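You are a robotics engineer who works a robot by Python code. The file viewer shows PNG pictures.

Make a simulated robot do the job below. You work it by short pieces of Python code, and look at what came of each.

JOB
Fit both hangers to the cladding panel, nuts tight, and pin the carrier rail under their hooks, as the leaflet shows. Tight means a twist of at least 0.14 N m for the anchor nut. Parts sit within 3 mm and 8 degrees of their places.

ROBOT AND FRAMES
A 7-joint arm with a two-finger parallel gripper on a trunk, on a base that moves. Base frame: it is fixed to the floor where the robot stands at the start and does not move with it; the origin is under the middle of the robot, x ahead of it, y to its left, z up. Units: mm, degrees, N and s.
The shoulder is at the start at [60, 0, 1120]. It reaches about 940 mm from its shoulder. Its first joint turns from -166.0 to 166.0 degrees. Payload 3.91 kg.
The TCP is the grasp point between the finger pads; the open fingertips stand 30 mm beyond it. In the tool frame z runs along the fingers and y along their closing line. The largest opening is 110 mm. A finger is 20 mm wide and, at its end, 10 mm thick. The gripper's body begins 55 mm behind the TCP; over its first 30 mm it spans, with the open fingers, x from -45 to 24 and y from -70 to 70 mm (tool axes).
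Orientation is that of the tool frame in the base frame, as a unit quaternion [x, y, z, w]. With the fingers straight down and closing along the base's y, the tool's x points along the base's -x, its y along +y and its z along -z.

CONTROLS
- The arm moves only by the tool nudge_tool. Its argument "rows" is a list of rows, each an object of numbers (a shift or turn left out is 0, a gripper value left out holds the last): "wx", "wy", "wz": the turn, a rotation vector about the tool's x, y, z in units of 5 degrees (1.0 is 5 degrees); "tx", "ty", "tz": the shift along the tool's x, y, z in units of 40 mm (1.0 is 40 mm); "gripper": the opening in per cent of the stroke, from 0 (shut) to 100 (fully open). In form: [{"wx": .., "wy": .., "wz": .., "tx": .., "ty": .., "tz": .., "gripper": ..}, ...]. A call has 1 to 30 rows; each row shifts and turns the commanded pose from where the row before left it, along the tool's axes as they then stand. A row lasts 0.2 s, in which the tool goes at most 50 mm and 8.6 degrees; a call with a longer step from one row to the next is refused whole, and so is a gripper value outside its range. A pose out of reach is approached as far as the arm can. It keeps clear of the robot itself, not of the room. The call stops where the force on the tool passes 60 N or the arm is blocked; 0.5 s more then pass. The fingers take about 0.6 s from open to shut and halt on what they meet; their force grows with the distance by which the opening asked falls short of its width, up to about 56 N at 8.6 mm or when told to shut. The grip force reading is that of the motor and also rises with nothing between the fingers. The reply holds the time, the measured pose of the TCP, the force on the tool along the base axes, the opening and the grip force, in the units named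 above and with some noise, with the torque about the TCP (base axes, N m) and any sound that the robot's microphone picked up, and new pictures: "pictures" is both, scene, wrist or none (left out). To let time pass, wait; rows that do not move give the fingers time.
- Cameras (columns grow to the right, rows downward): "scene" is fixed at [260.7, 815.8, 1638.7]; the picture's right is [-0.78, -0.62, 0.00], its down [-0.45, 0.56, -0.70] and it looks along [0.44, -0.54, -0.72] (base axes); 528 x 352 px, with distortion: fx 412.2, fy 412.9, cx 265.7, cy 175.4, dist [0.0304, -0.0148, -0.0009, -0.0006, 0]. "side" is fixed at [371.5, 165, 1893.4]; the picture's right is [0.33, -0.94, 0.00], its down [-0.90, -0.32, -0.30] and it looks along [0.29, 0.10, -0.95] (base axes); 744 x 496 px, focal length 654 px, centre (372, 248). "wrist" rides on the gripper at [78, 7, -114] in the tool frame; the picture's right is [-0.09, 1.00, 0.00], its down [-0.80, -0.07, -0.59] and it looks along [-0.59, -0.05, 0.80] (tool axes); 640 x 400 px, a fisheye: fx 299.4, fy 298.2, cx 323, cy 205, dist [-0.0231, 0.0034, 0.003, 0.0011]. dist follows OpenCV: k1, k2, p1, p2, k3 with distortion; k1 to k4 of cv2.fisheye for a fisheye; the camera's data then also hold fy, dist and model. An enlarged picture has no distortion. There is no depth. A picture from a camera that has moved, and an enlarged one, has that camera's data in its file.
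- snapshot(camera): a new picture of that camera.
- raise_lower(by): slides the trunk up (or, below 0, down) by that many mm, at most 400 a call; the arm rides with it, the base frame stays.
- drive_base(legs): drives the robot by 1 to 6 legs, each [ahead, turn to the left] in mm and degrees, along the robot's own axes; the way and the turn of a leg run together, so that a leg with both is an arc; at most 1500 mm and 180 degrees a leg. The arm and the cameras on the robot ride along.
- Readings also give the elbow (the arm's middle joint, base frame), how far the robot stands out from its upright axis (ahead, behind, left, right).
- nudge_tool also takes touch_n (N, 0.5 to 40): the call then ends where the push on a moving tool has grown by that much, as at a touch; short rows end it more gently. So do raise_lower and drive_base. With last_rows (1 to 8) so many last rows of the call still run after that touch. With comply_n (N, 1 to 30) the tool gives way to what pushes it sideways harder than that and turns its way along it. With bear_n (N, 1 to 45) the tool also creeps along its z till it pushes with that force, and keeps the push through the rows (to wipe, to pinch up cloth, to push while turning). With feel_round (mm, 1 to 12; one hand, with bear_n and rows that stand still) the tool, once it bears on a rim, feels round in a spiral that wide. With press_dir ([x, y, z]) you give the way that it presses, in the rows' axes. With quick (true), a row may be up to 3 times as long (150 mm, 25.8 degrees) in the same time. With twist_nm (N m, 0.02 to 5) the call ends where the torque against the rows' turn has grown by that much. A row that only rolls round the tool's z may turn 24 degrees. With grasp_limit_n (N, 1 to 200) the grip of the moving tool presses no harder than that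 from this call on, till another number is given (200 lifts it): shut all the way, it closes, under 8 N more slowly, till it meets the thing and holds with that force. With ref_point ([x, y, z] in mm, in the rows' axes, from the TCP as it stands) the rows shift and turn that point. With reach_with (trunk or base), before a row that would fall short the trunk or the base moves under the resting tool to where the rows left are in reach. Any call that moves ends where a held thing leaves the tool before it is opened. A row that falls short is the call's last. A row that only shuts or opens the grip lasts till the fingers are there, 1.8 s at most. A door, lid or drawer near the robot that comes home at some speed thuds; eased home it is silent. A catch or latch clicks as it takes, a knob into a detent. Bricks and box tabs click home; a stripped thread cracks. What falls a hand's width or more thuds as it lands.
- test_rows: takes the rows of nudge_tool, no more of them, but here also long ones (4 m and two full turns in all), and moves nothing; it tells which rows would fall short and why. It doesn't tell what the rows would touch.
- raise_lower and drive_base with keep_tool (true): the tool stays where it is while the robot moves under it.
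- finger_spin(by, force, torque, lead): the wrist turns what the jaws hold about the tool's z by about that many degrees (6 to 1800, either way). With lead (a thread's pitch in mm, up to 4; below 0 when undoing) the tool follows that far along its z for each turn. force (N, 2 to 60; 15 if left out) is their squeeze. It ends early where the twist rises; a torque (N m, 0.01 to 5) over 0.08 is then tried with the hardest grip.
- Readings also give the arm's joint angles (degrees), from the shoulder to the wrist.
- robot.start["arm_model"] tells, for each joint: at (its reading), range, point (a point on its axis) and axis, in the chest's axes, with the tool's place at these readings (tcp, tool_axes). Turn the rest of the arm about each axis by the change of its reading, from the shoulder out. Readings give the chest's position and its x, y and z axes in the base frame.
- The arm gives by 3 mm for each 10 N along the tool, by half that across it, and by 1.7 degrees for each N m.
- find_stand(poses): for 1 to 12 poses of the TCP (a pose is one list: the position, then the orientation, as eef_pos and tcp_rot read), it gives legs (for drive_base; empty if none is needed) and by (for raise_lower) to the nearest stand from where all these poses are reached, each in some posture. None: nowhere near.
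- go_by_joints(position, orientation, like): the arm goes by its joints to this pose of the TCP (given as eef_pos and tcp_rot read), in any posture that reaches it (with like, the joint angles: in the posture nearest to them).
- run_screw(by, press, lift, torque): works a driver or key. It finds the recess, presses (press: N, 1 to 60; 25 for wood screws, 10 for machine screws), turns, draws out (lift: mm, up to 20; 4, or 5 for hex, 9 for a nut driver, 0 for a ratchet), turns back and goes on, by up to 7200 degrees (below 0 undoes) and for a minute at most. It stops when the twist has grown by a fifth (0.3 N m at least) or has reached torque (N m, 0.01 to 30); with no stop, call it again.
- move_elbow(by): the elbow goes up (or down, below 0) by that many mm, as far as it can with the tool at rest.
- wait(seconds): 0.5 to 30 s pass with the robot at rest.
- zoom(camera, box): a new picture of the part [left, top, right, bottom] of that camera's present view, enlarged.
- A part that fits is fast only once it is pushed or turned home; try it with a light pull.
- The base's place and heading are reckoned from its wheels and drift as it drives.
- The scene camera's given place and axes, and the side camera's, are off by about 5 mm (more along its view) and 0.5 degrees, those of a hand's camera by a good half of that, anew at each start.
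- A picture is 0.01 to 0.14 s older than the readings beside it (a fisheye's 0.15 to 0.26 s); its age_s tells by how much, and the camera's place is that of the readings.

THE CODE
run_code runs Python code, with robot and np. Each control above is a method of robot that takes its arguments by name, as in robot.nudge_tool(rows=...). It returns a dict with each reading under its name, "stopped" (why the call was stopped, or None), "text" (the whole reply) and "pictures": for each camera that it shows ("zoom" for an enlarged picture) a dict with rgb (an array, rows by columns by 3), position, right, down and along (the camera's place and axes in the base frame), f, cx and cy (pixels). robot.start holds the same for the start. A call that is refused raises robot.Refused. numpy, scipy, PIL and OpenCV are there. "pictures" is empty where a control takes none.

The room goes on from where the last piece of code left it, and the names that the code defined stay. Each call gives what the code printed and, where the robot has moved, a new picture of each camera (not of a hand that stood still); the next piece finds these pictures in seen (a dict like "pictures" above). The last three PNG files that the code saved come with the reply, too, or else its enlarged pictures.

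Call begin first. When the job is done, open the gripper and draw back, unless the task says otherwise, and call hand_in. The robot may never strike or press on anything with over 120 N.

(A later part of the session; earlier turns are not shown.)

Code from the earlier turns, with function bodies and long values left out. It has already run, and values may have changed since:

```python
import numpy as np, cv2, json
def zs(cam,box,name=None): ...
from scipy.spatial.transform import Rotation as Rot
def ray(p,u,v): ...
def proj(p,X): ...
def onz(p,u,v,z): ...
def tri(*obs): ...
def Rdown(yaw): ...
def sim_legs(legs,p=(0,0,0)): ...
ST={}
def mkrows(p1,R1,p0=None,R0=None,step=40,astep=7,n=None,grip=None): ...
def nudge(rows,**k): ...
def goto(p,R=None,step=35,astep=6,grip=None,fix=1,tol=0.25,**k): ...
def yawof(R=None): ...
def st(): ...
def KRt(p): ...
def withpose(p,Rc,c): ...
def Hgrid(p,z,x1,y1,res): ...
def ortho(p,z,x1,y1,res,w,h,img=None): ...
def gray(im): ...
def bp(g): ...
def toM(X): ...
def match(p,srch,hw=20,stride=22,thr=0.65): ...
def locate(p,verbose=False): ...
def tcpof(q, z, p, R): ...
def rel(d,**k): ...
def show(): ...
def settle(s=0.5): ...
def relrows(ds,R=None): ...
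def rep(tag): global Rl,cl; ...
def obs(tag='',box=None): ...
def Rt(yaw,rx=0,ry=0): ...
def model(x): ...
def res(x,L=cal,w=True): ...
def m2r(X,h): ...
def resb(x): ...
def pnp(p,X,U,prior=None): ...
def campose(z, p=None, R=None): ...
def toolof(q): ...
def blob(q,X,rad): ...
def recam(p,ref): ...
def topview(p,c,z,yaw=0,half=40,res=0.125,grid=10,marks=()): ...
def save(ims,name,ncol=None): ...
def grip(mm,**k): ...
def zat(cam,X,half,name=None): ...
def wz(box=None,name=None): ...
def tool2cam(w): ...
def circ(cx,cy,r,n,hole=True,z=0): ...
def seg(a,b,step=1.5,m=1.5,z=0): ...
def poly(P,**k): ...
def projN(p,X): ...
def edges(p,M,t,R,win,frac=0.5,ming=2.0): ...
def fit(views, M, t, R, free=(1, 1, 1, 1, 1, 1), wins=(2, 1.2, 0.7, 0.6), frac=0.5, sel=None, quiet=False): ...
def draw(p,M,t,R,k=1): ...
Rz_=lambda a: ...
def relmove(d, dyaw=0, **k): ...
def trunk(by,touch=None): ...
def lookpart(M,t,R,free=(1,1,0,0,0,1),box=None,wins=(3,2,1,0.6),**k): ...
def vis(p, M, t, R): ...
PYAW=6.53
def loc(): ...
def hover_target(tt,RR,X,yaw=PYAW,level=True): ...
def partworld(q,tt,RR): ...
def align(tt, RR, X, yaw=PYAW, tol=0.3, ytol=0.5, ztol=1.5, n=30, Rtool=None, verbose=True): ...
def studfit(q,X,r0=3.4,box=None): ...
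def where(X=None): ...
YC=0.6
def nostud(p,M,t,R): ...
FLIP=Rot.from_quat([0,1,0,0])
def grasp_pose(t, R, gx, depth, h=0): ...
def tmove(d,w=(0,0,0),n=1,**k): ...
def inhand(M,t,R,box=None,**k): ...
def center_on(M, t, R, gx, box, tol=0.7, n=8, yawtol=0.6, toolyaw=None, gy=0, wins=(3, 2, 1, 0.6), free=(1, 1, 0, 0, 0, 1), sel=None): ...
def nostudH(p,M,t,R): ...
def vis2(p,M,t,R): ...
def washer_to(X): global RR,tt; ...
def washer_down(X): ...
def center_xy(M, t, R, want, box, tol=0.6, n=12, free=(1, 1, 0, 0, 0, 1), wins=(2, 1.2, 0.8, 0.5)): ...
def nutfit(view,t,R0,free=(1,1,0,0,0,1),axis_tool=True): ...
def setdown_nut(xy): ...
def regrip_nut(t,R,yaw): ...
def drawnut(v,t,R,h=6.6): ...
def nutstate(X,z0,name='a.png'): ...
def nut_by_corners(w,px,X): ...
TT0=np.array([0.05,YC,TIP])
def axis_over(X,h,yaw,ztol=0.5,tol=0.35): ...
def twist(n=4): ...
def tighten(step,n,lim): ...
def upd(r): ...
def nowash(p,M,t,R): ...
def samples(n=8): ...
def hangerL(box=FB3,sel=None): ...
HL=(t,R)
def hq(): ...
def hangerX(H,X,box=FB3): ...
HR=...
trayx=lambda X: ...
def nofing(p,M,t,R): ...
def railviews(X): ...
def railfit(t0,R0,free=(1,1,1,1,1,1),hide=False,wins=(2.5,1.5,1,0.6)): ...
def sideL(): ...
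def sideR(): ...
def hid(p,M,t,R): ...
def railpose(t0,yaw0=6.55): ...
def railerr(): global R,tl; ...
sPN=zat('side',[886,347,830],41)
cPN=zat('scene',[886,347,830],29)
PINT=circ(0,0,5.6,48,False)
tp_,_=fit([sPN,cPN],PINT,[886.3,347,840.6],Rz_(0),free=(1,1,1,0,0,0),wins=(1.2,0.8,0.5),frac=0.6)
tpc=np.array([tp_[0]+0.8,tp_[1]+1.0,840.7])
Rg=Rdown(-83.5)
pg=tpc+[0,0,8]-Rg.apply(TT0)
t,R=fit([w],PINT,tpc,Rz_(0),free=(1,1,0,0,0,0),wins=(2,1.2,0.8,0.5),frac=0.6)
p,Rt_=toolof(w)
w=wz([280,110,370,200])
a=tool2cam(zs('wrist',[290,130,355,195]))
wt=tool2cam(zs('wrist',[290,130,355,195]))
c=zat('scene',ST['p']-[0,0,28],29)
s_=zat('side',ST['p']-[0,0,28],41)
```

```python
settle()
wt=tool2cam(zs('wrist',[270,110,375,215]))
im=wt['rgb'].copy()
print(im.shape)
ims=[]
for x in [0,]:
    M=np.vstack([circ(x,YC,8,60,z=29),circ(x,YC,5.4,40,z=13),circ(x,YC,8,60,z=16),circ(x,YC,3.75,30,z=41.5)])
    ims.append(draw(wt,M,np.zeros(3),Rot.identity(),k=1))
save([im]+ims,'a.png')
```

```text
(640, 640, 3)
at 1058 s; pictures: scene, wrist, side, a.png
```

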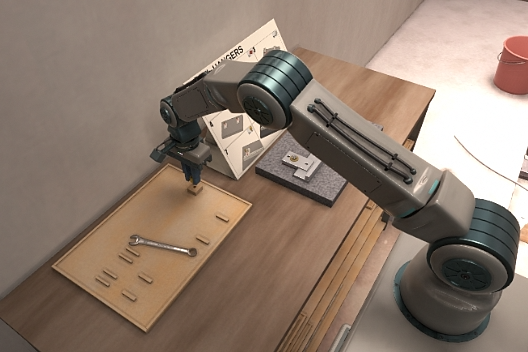

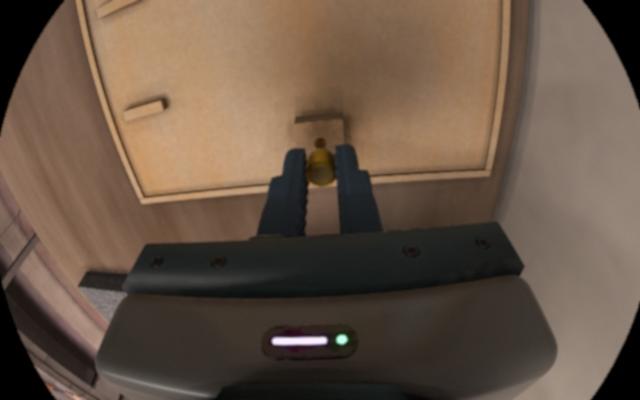

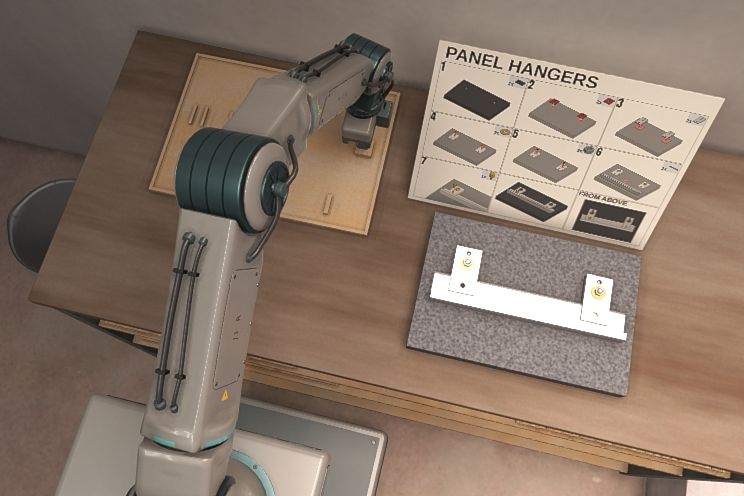

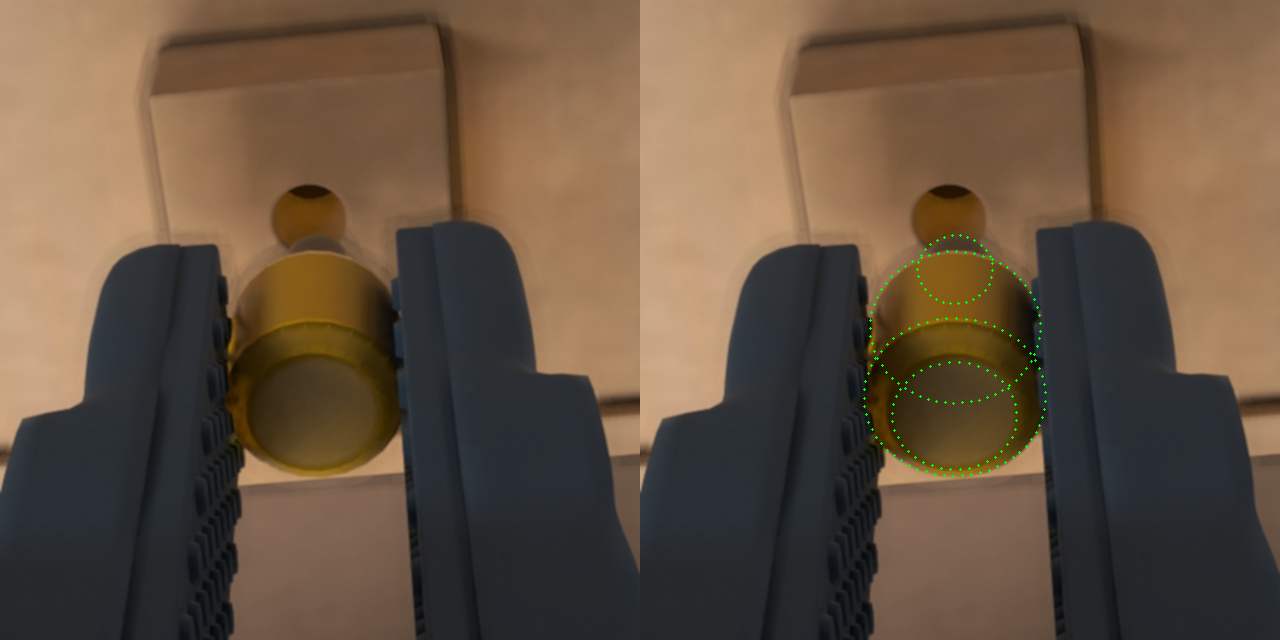

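```python
tt=np.array([0.0,0.6,29.0]); RR=FLIP
r=goto([885,350,940],fix=0,step=20)
r=goto([750,380,945],Rdown(-40),fix=0,step=25)
r=goto([690,300,945],Rdown(6.5),fix=0,step=25)
settle(); st()
print(ST['r']['trunk travel left (down, up)'])
```

```text
p [691.8 301.  945.6] yaw 6.54 z [ -0.23  -0.01 -57.3 ] F [0.2, -0.2, 0.2] T [0.01, 0.02, 0.01] g 14.8 20.6 J [14.2, 30.0, 5.4, 117.8, -5.1, 32.6, -6.2] 
[-564.0, 46.0]
at 1064 s; pictures: scene, wrist, side
```

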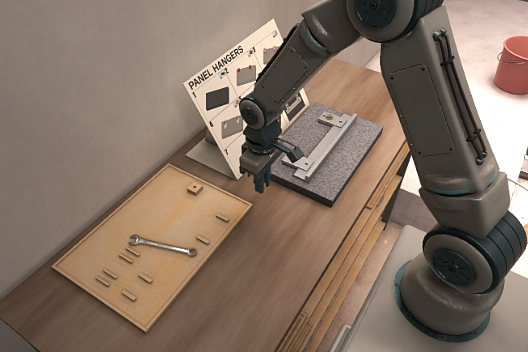

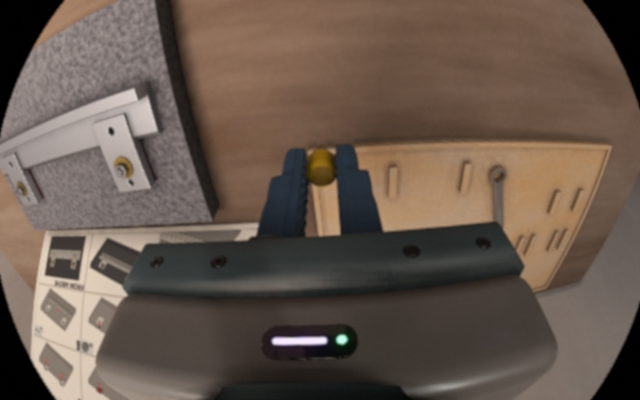

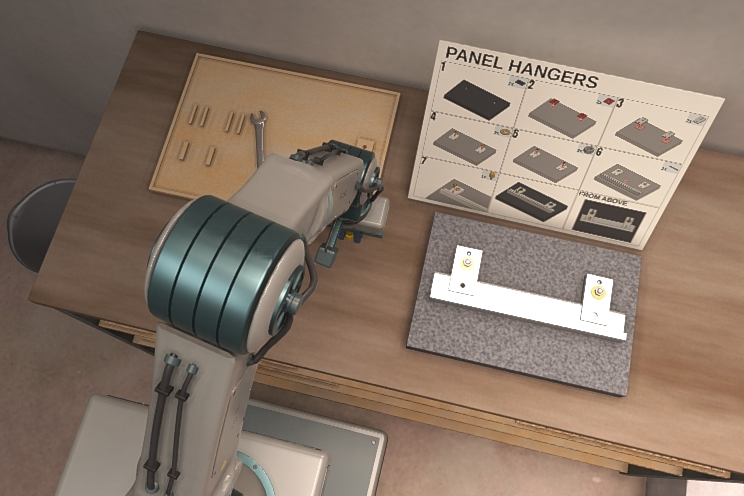

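```python
z1=zs('side',[410,165,650,255])
z2=zs('side',[420,235,510,315])
p,R=hover_target(tt,RR,[693.1,106.3,846.3+40],yaw=None if False else PYAW)
print(p,yawof(R))
R=Rdown(6.5); p=np.array([693.1,106.3,846.3+40])-R.apply(tt)
goto([p[0],p[1],945],R,fix=0,step=25)
goto(p,R,fix=0,step=15)
settle(); q=loc(); print(partworld(q,tt,RR)[0],q['n'])
w=zs('wrist',[260,80,385,205])
save([z1['rgb'],z2['rgb'],w['rgb']],'a.png',ncol=2)
```

```text
[693.17 105.7  915.3 ] 6.530000000000002
[691.57 106.7  886.87] 278
at 1068 s; pictures: scene, wrist, side, a.png
```

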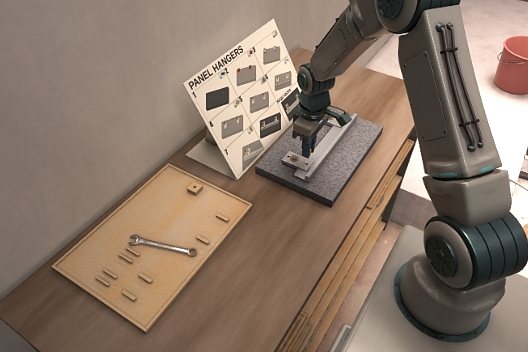

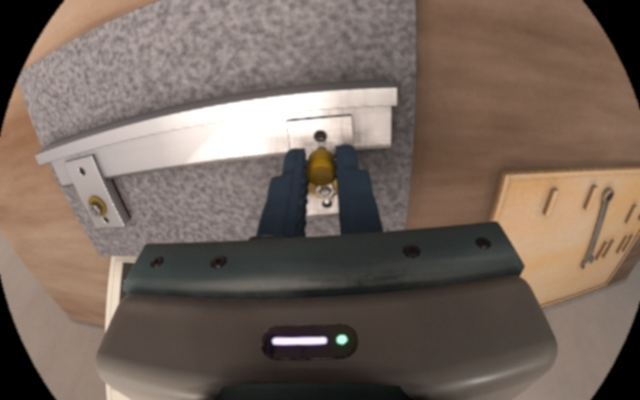

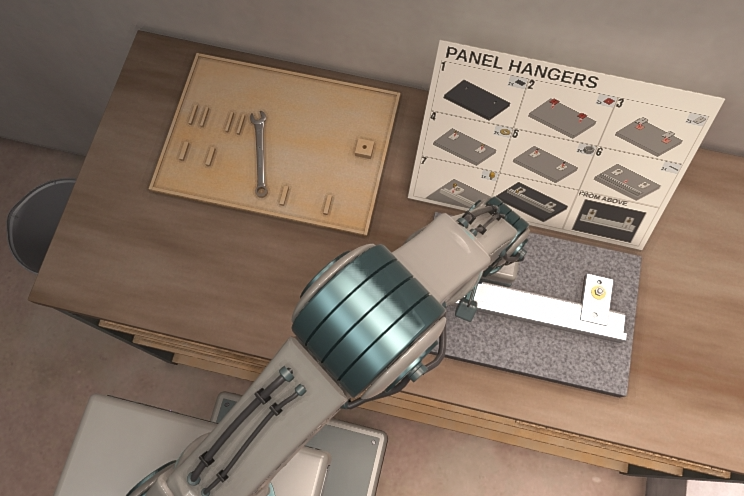

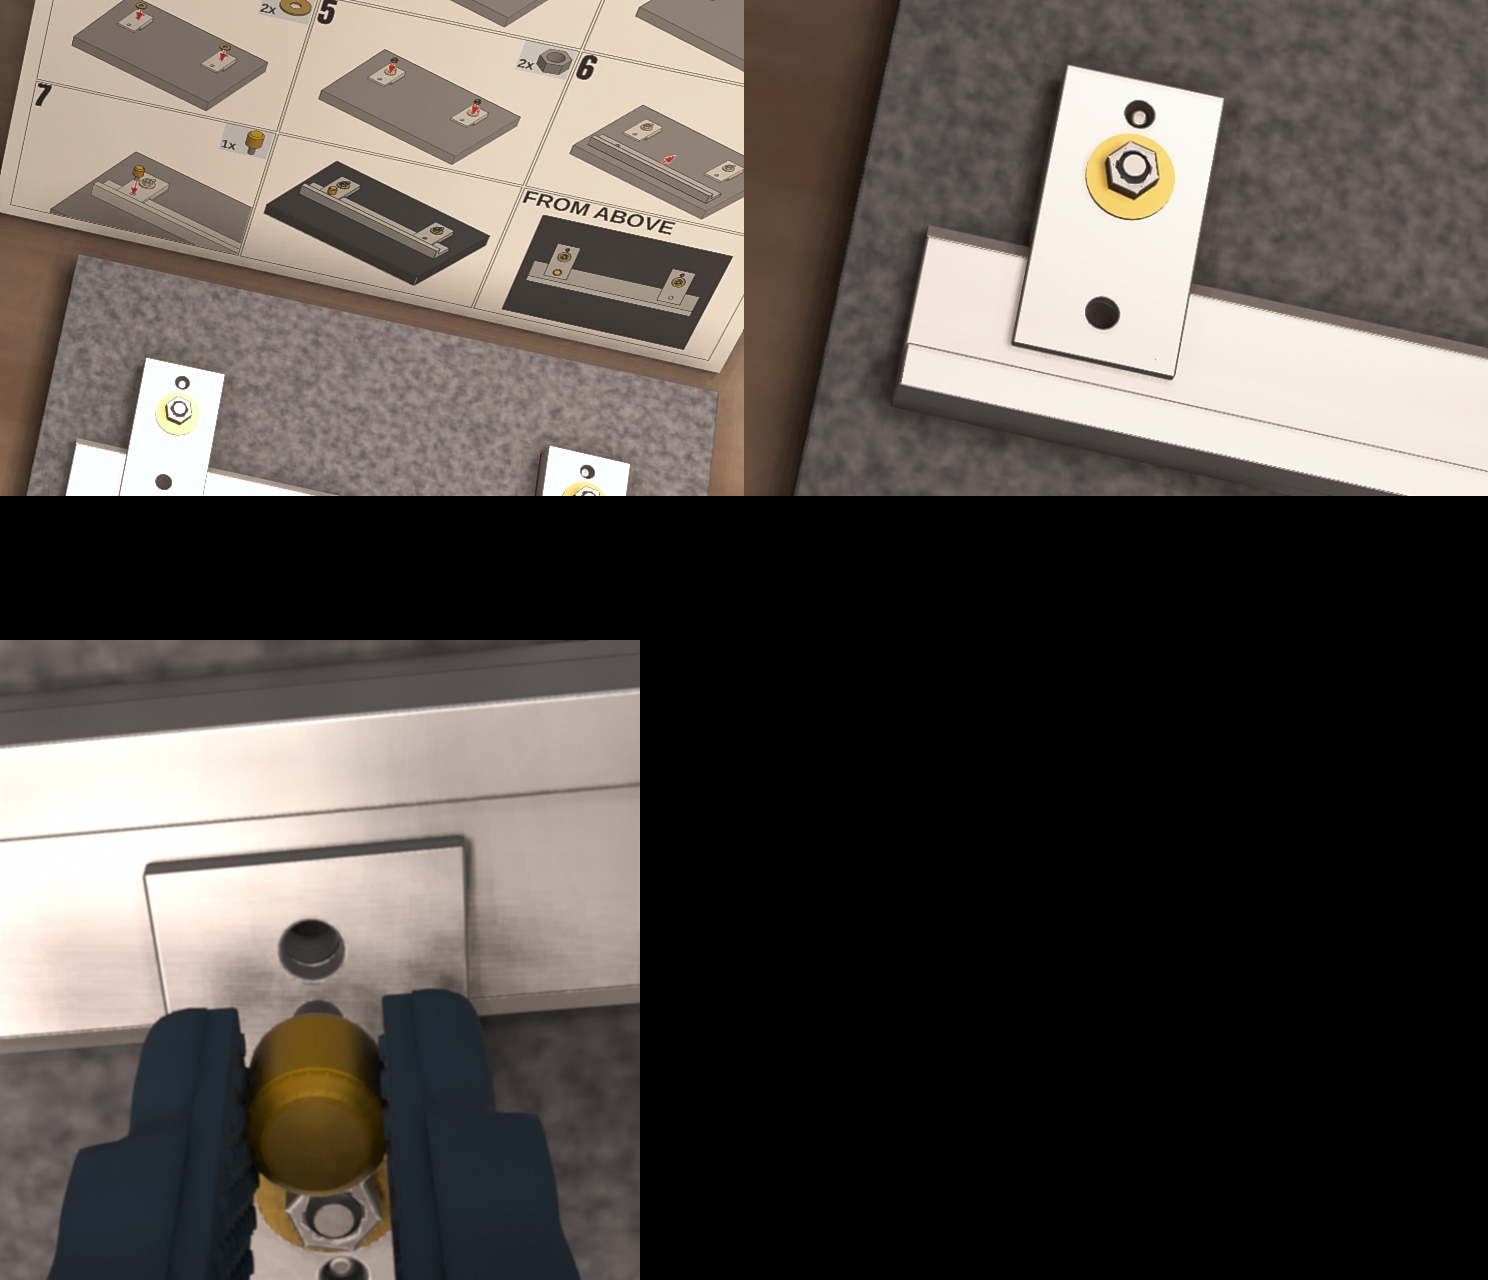

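```python
w=wz([290,110,355,175])
t,Rr=fit([w],circ(0,0,4.5,48),[693.1,106.3,846.3],Rot.identity(),free=(1,1,0,0,0,0),wins=(1.2,0.8,0.6))
ims=[draw(w,np.vstack([circ(0,0,4.5,48)]),t,Rr)]
wt=tool2cam(w)
M=np.vstack([circ(0,YC,8,60,z=29),circ(0,YC,3.75,30,z=41.5)])
ims.append(draw(wt,M,np.zeros(3),Rot.identity()))
save(ims,'a.png')
```

```text
fit n 48 med 0.121 t [693.22 107.08 846.3 ] yaw,pitch,roll [0. 0. 0.]
at 1068 s; pictures: a.png
```

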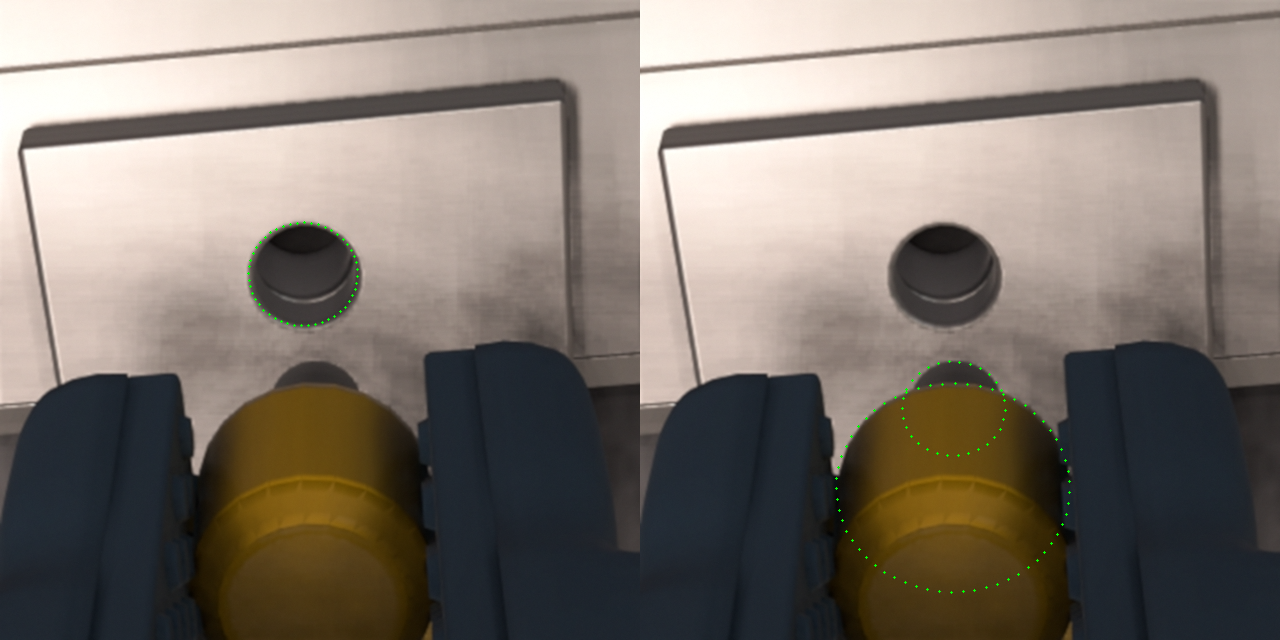

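```python
q=loc(); _,Rq,cq=KRt(q)
w=withpose(zs('wrist',[290,110,355,175]),Rq,cq)
t,Rr=fit([w],circ(0,0,4.6,48),[693.1,106.3,846.3],Rot.identity(),free=(1,1,0,0,0,0),wins=(1.2,0.8,0.6))
PHm=t.copy()
wt=tool2cam(w)
# shank tip edge + head's lower edge in the tool frame
Mh=circ(0,0,8,72,hole=False); Mh=Mh[Mh[:,0]>3]
th,_=fit([wt],Mh,[0,0.6,29],Rot.identity(),free=(1,1,0,0,0,0),wins=(0.8,0.5))
Ms=circ(0,0,4,72,hole=False); Ms=Ms[Ms[:,0]>2.6]
ts,_=fit([wt],Ms,[0,0.6,41.2],Rot.identity(),free=(0,1,1,0,0,0),wins=(0.8,0.5))
q=align(tt,RR,[(PHm[0]+693.1)/2,(PHm[1]+106.3)/2,846.3+19],yaw=None,tol=0.25,verbose=True,n=40)
print(partworld(q,tt,RR)[0],q['n'])
w=zs('wrist',[290,120,355,185]); save([w['rgb']],'a.png')
```

```text
fit n 48 med 0.076 t [693.28 106.26 846.3 ] yaw,pitch,roll [0. 0. 0.]
fit n 27 med 0.036 t [-0.01  0.69 29.  ] yaw,pitch,roll [0. 0. 0.]
fit n 19 med 0.071 t [ 0.    0.78 40.89] yaw,pitch,roll [0. 0. 0.]
0 e [  1.62  -0.42 -21.55] ea [-0.48 -0.   -0.  ] 278
1 e [ 0.04 -0.6  -0.54] ea [-0.48 -0.   -0.  ] 216
2 e [ 0.57 -1.37 -0.9 ] ea [-0.49 -0.   -0.  ] 218
3 e [ 1.21 -0.68 -0.67] ea [-0.49  0.   -0.  ] 220
4 e [ 0.31 -1.29 -0.38] ea [-0.48  0.   -0.  ] 216
5 e [ 0.48  0.03 -0.13] ea [-0.48  0.   -0.  ] 218
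6 e [0.27 0.16 0.73] ea [-0.48  0.01 -0.  ] 214
7 e [0.38 0.05 0.25] ea [-0.49 -0.   -0.  ] 216
8 e [-0.54 -0.57 -0.71] ea [-0.48  0.   -0.  ] 217
9 e [ 0.24  0.08 -0.8 ] ea [-0.49 -0.   -0.  ] 219
10 e [ 0.08  0.13 -0.72] ea [-0.49  0.   -0.  ] 219
[693.12 106.15 866.02] 219
at 1082 s; pictures: scene, wrist, side, a.png
```

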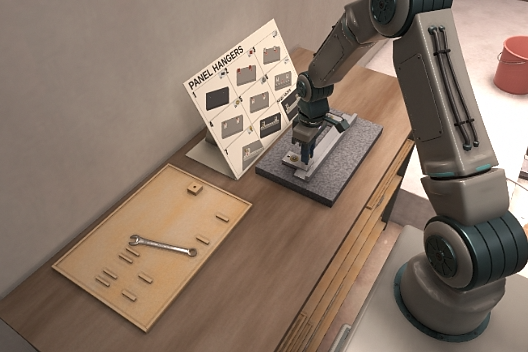

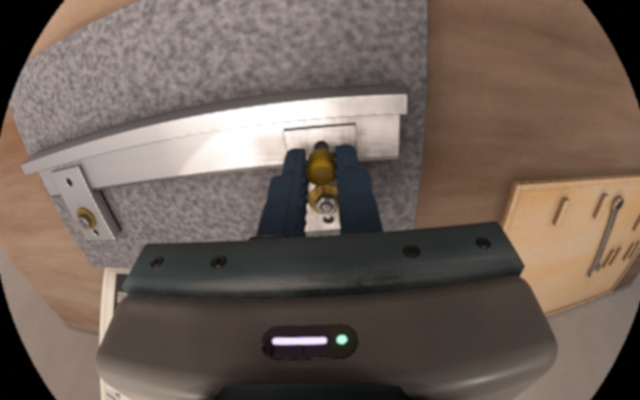

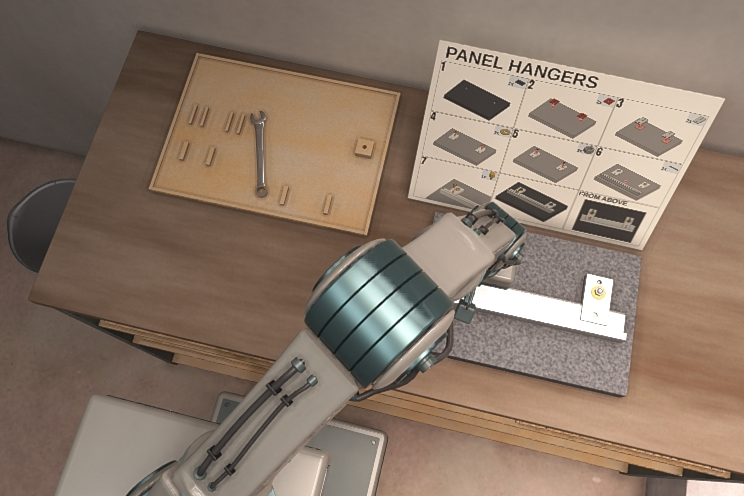

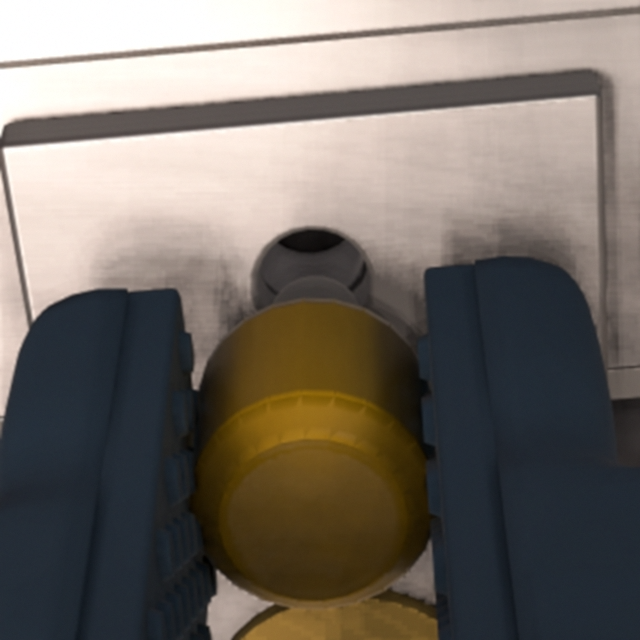

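```python
ims=[]
r=trunk(-6,touch=3); q=loc(); print(partworld(q,tt,RR)[0]); st(); ims.append(zs('wrist',[290,120,355,185])['rgb'])
if not r['stopped']:
    r=trunk(-6,touch=3); q=loc(); print(partworld(q,tt,RR)[0]); st(); ims.append(zs('wrist',[290,120,355,185])['rgb'])
save(ims,'a.png')
```

```text
[692.83 106.66 859.81]
p [692.3 106.5 888.8] yaw 6.65 z [ -0.03   0.46 -57.3 ] F [0.5, 0.0, -0.3] T [-0.01, 0.01, -0.04] g 14.8 21.4 J [37.2, 41.7, 5.4, 106.6, -5.9, 32.2, -29.2] 
[692.93 106.65 853.53]
p [692.2 105.5 883.4] yaw 6.65 z [ -0.03   0.46 -57.3 ] F [0.2, -0.1, -0.7] T [0.01, -0.02, -0.01] g 14.8 20.6 J [37.1, 41.9, 5.3, 106.6, -5.7, 32.0, -29.3]
at 1085 s; pictures: scene, wrist, side, a.png
```

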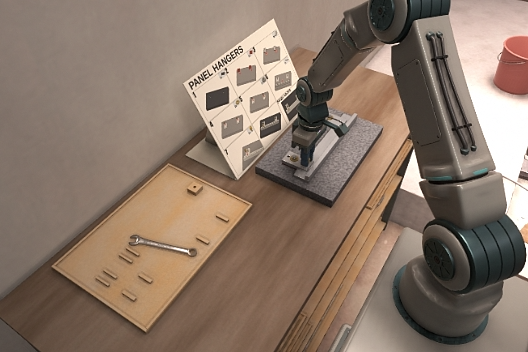

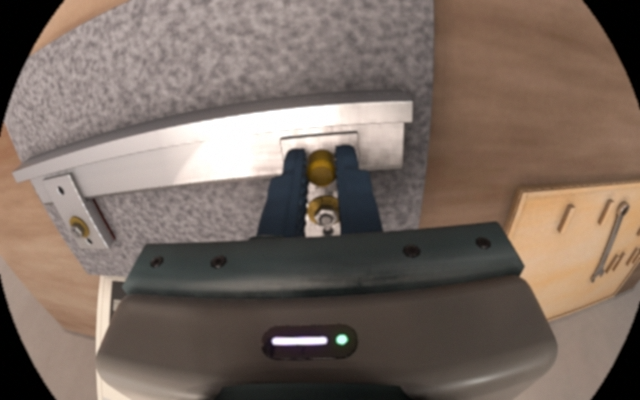

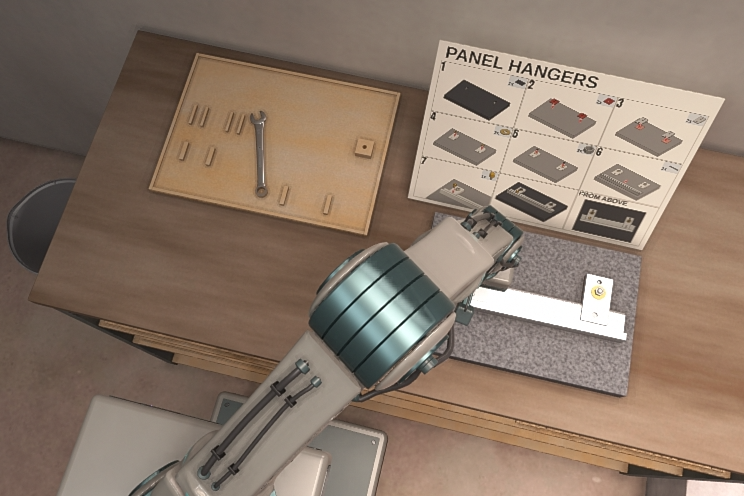

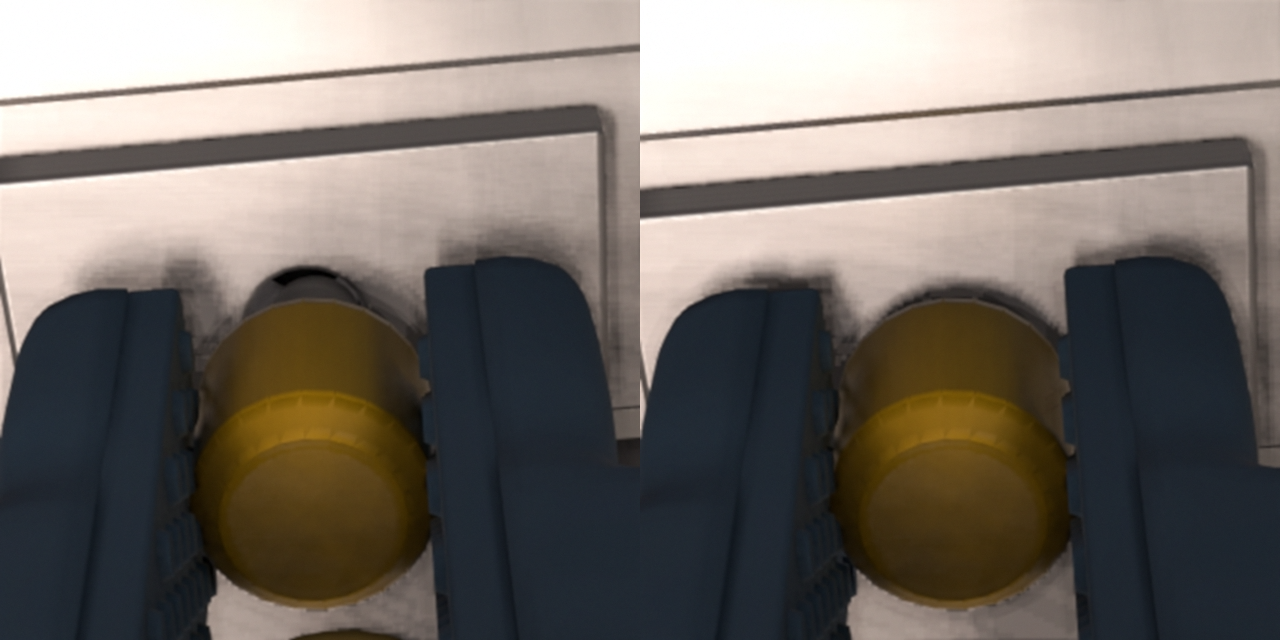

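```python
ims=[]
r=trunk(-4,touch=3); q=loc(); print(partworld(q,tt,RR)[0]); st(); ims.append(zs('wrist',[290,120,355,185])['rgb'])
if not r['stopped']:
    r=trunk(-4.5,touch=3); q=loc(); print(partworld(q,tt,RR)[0]); st(); ims.append(zs('wrist',[290,120,355,185])['rgb'])
print(r['text'][:600])
save(ims,'a.png')
```

```text
[693.04 106.58 850.01]
p [693.5 106.3 878.3] yaw 6.65 z [ -0.03   0.46 -57.3 ] F [0.2, -0.4, -0.1] T [0.0, 0.02, 0.02] g 14.8 21.1 J [37.0, 41.9, 5.1, 106.6, -5.6, 32.1, -29.5] 
STOP: the force on the tool changed by as much as was asked; the commanded pose is now the measured one
[693.28 106.57 846.59]
p [693.9 105.2 875.1] yaw 6.77 z [  0.09   0.46 -57.3 ] F [0.5, -0.6, 0.7] T [-0.01, 0.02, 0.01] g 14.8 21.0 J [37.2, 41.9, 5.4, 106.5, -5.9, 32.1, -29.1] 
time: 1087.5
eef_pos: [693.9, 105.2, 875.1]
tcp_rot: [-0.057, 0.998, 0.005, 0.001]
wrist_force: [-0.2, -0.1, 0.7]
wrist_torque: [-0.02, 0.01, 0.02]
grip_width: 14.8
finger_force: 21.3
joint angles: [37.2, 41.9, 5.4, 106.5, -5.9, 32.1, -29.1]
elbow: [495.5, 187.1, 1359.1]
trunk travel left (down, up): [-546.0, 64.0]
robot x, y, heading: [191.5, 325.5, 5.7]
stands out: [536.0, 253.0, 258.0, 327.0]
chest position: [192.1, 327.3, 1100.1]
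chest axes: [[0.9952, 0.098, 0.0], [-0.098, 0.9952, 0.0], [0.0, 0.0, 1.0]]
stopped: the force on the tool changed by as much as was asked; the commanded pose is n
at 1088 s; pictures: scene, wrist, side, a.png
```

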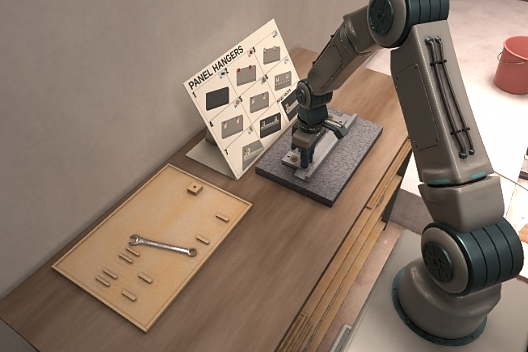

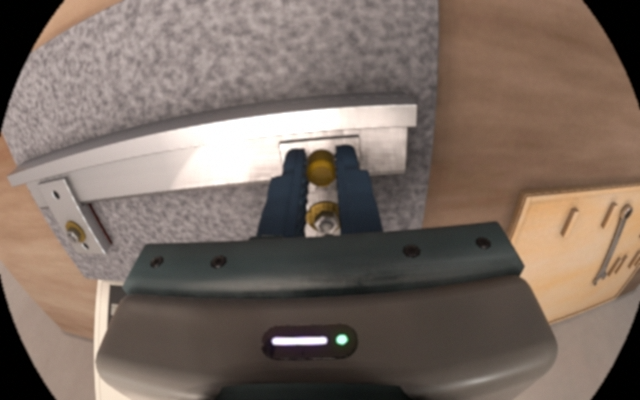

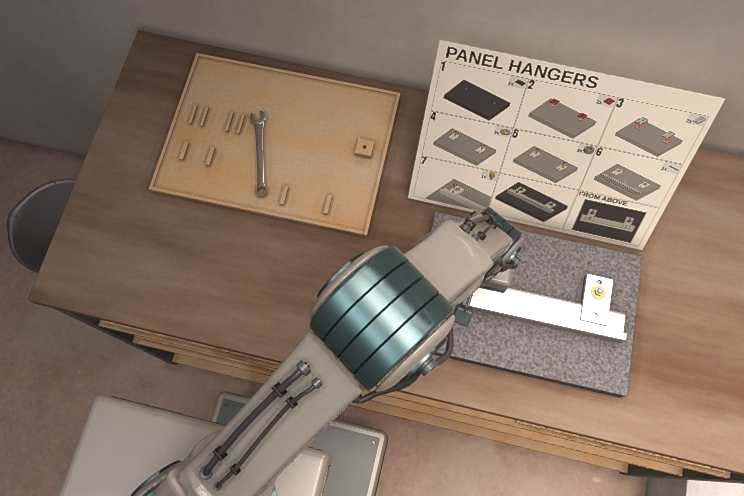

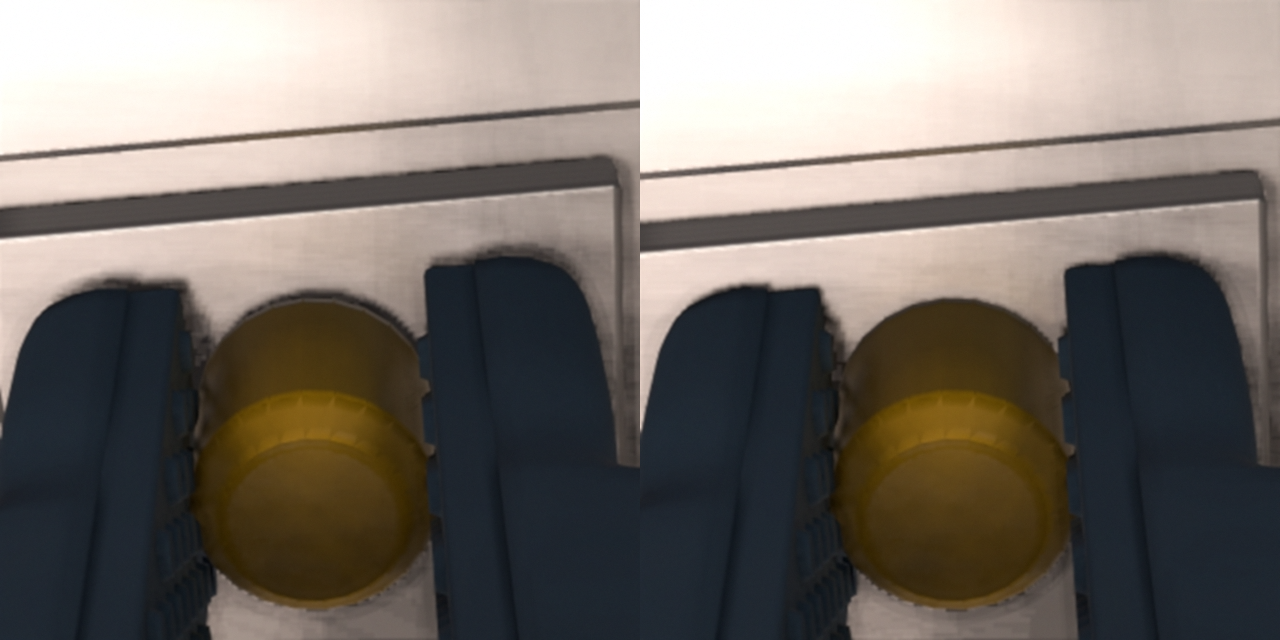

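```python
grip(26); settle(); st()
ims=[zs('wrist',[280,110,365,195])['rgb']]
trunk(25); q=loc(); _,Rq,cq=KRt(q)
w=withpose(zs('wrist',[280,95,365,180]),Rq,cq)
M=np.vstack([circ(0,0,8,60,z=0,hole=False),circ(0,0,5.4,40,z=16,hole=False),circ(0,0,8,60,z=13,hole=False)])
ims+= [w['rgb'],draw(w,M,np.array([693.2,106.3,846.3]),Rot.identity())]
save(ims,'a.png')
```

```text
p [693.9 105.1 875.1] yaw 6.65 z [  0.09   0.46 -57.3 ] F [-0.5, -0.2, 0.9] T [0.0, -0.04, -0.02] g 25.7 0.1 J [37.2, 41.9, 5.4, 106.5, -5.9, 32.1, -29.1]
at 1091 s; pictures: scene, wrist, side, a.png
```

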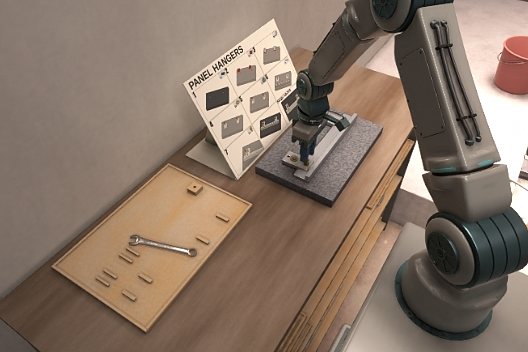

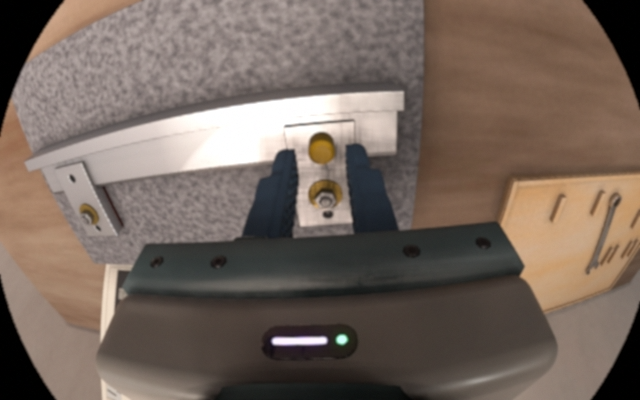

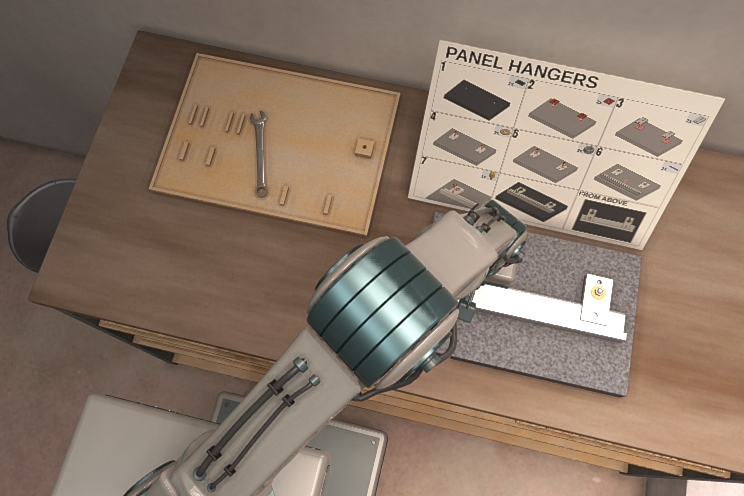

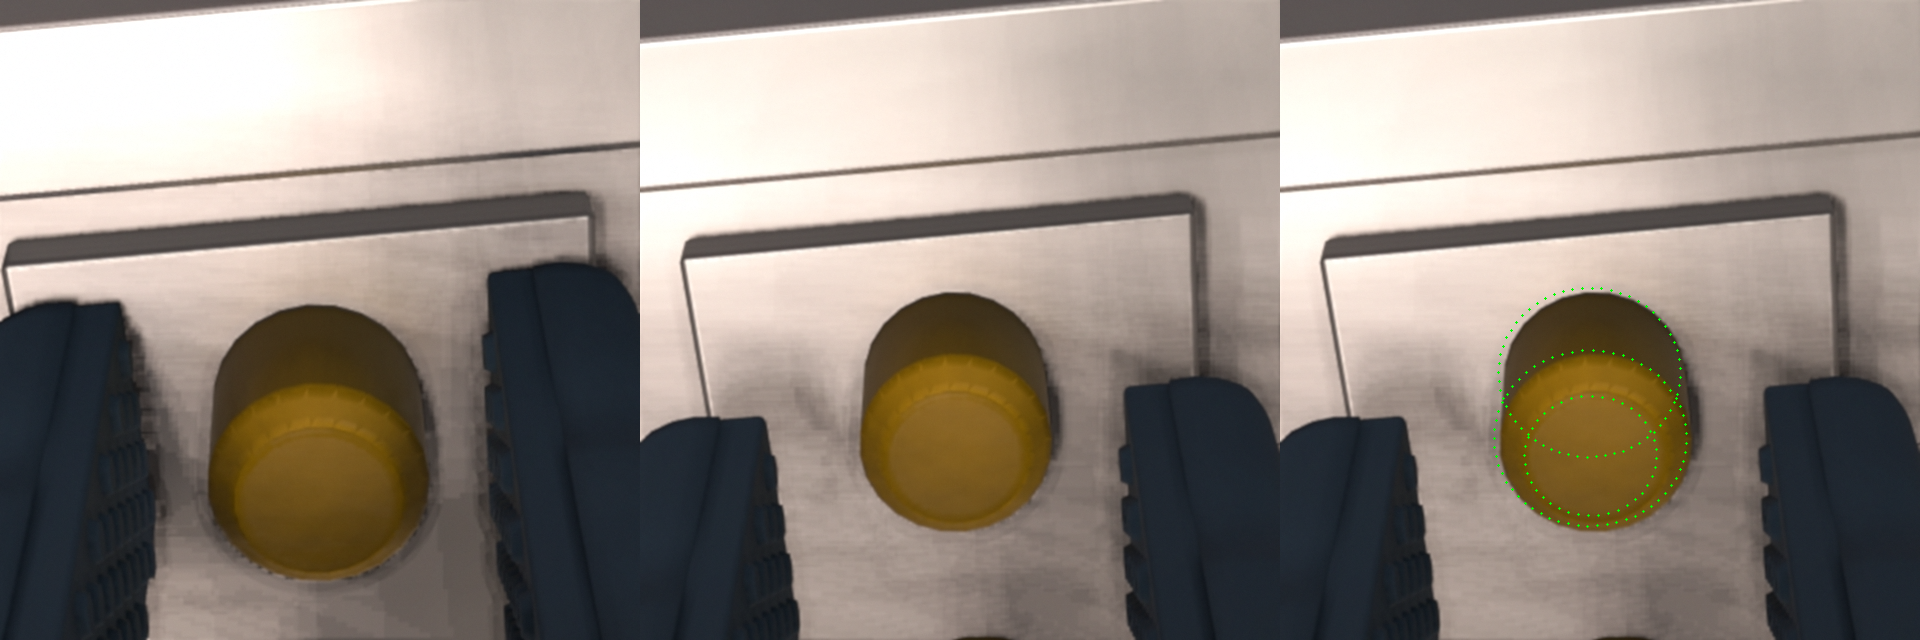

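```python
grip(4); settle(); q=loc(); print(partworld(q,tt,RR)[0]); st()
r=trunk(-12,touch=7); q=loc(); print('tips',partworld(q,tt,RR)[0]); st(); print([l for l in r['text'].split('\n') if 'sound' in l or 'stopped' in l])
r=trunk(25); settle(); st(); print(ST['r']['trunk travel left (down, up)'])
```

```text
[693.66 106.4  871.36]
p [694.1 105.7 899.9] yaw 6.65 z [ -0.03   0.46 -57.3 ] F [-0.7, 0.6, -0.1] T [-0.03, 0.0, 0.0] g 2.8 0.0 J [37.3, 41.9, 5.5, 106.4, -6.1, 32.2, -29.0] 
STOP: the force on the tool changed by as much as was asked; the commanded pose is now the measured one
tips [693.3  107.04 862.25]
p [693.  107.6 891.7] yaw 6.65 z [ -0.14   0.45 -57.3 ] F [0.0, -0.7, 0.2] T [0.04, -0.01, 0.0] g 2.8 0.1 J [37.2, 41.6, 5.4, 106.6, -5.9, 32.3, -29.1] 
['stopped: the force on the tool changed by as much as was asked; the commanded pose is now the measured one']
p [693.9 106.9 916.1] yaw 6.65 z [ -0.03   0.46 -57.3 ] F [-0.3, -0.4, 0.2] T [-0.02, -0.03, 0.02] g 2.8 0.0 J [37.2, 41.7, 5.5, 106.5, -5.9, 32.3, -29.1] 
[-586.0, 24.0]
at 1097 s; pictures: scene, wrist, side, 1934_zoom.png, 1937_zoom.png
```

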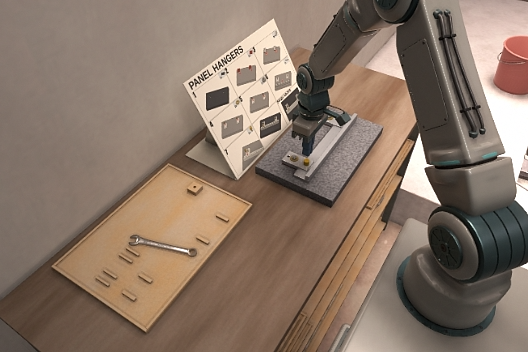

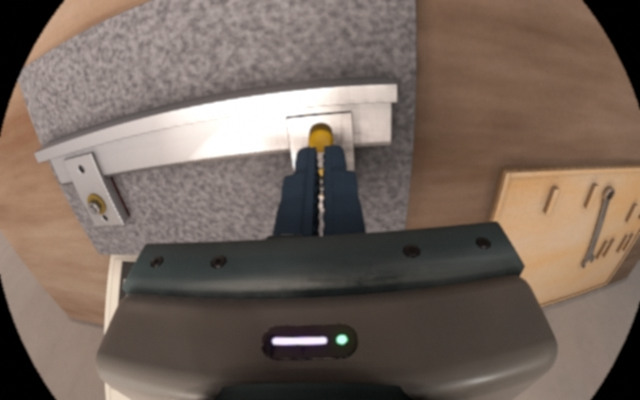

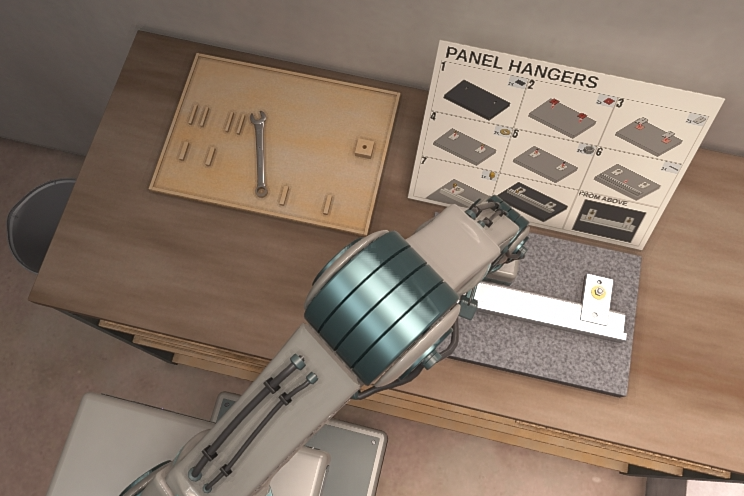

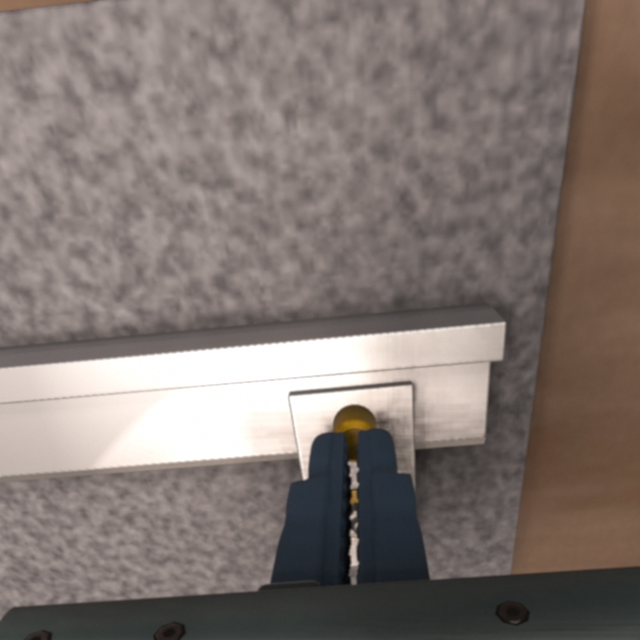

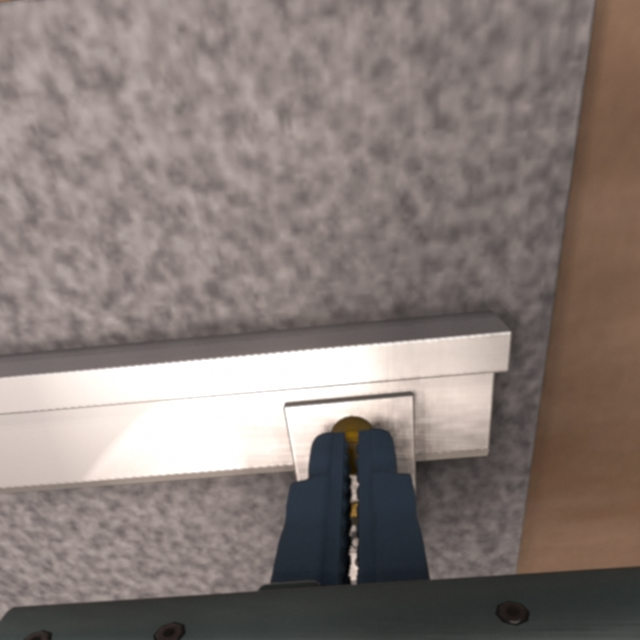

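```python
goto([690,110,980],fix=0,step=20)
goto([640,360,1010],fix=0,step=25,grip=100)
settle(); st()
a=zat('side',[715,0,845],105); b=zat('side',[712,108,846],38); c=zat('side',[737,-109,846],38)
d=zat('scene',[715,0,845],50)
save([a['rgb'],d['rgb'],b['rgb'],c['rgb']],'a.png',ncol=2)
print(HL,HR)
```

```text
p [ 636.3  362.4 1006.8] yaw 6.65 z [ -0.03   0.57 -57.3 ] F [0.4, 0.5, 0.3] T [0.02, 0.01, 0.01] g 100.3 0.1 J [9.3, 19.7, 8.7, 127.3, -4.5, 33.3, 1.7] 
(array([731.8 , 110.89, 846.35]), Rotation.from_matrix(array([[ 0.99, -0.12, -0.01],
                            [ 0.12,  0.99, -0.01],
                            [ 0.01,  0.01,  1.  ]]))) (array([ 756.37, -107.08,  846.27]), Rotation.from_matrix(array([[ 0.99, -0.11, -0.01],
                            [ 0.11,  0.99, -0.01],
                            [ 0.01,  0.01,  1.  ]])))
at 1101 s; pictures: scene, wrist, side, a.png
```

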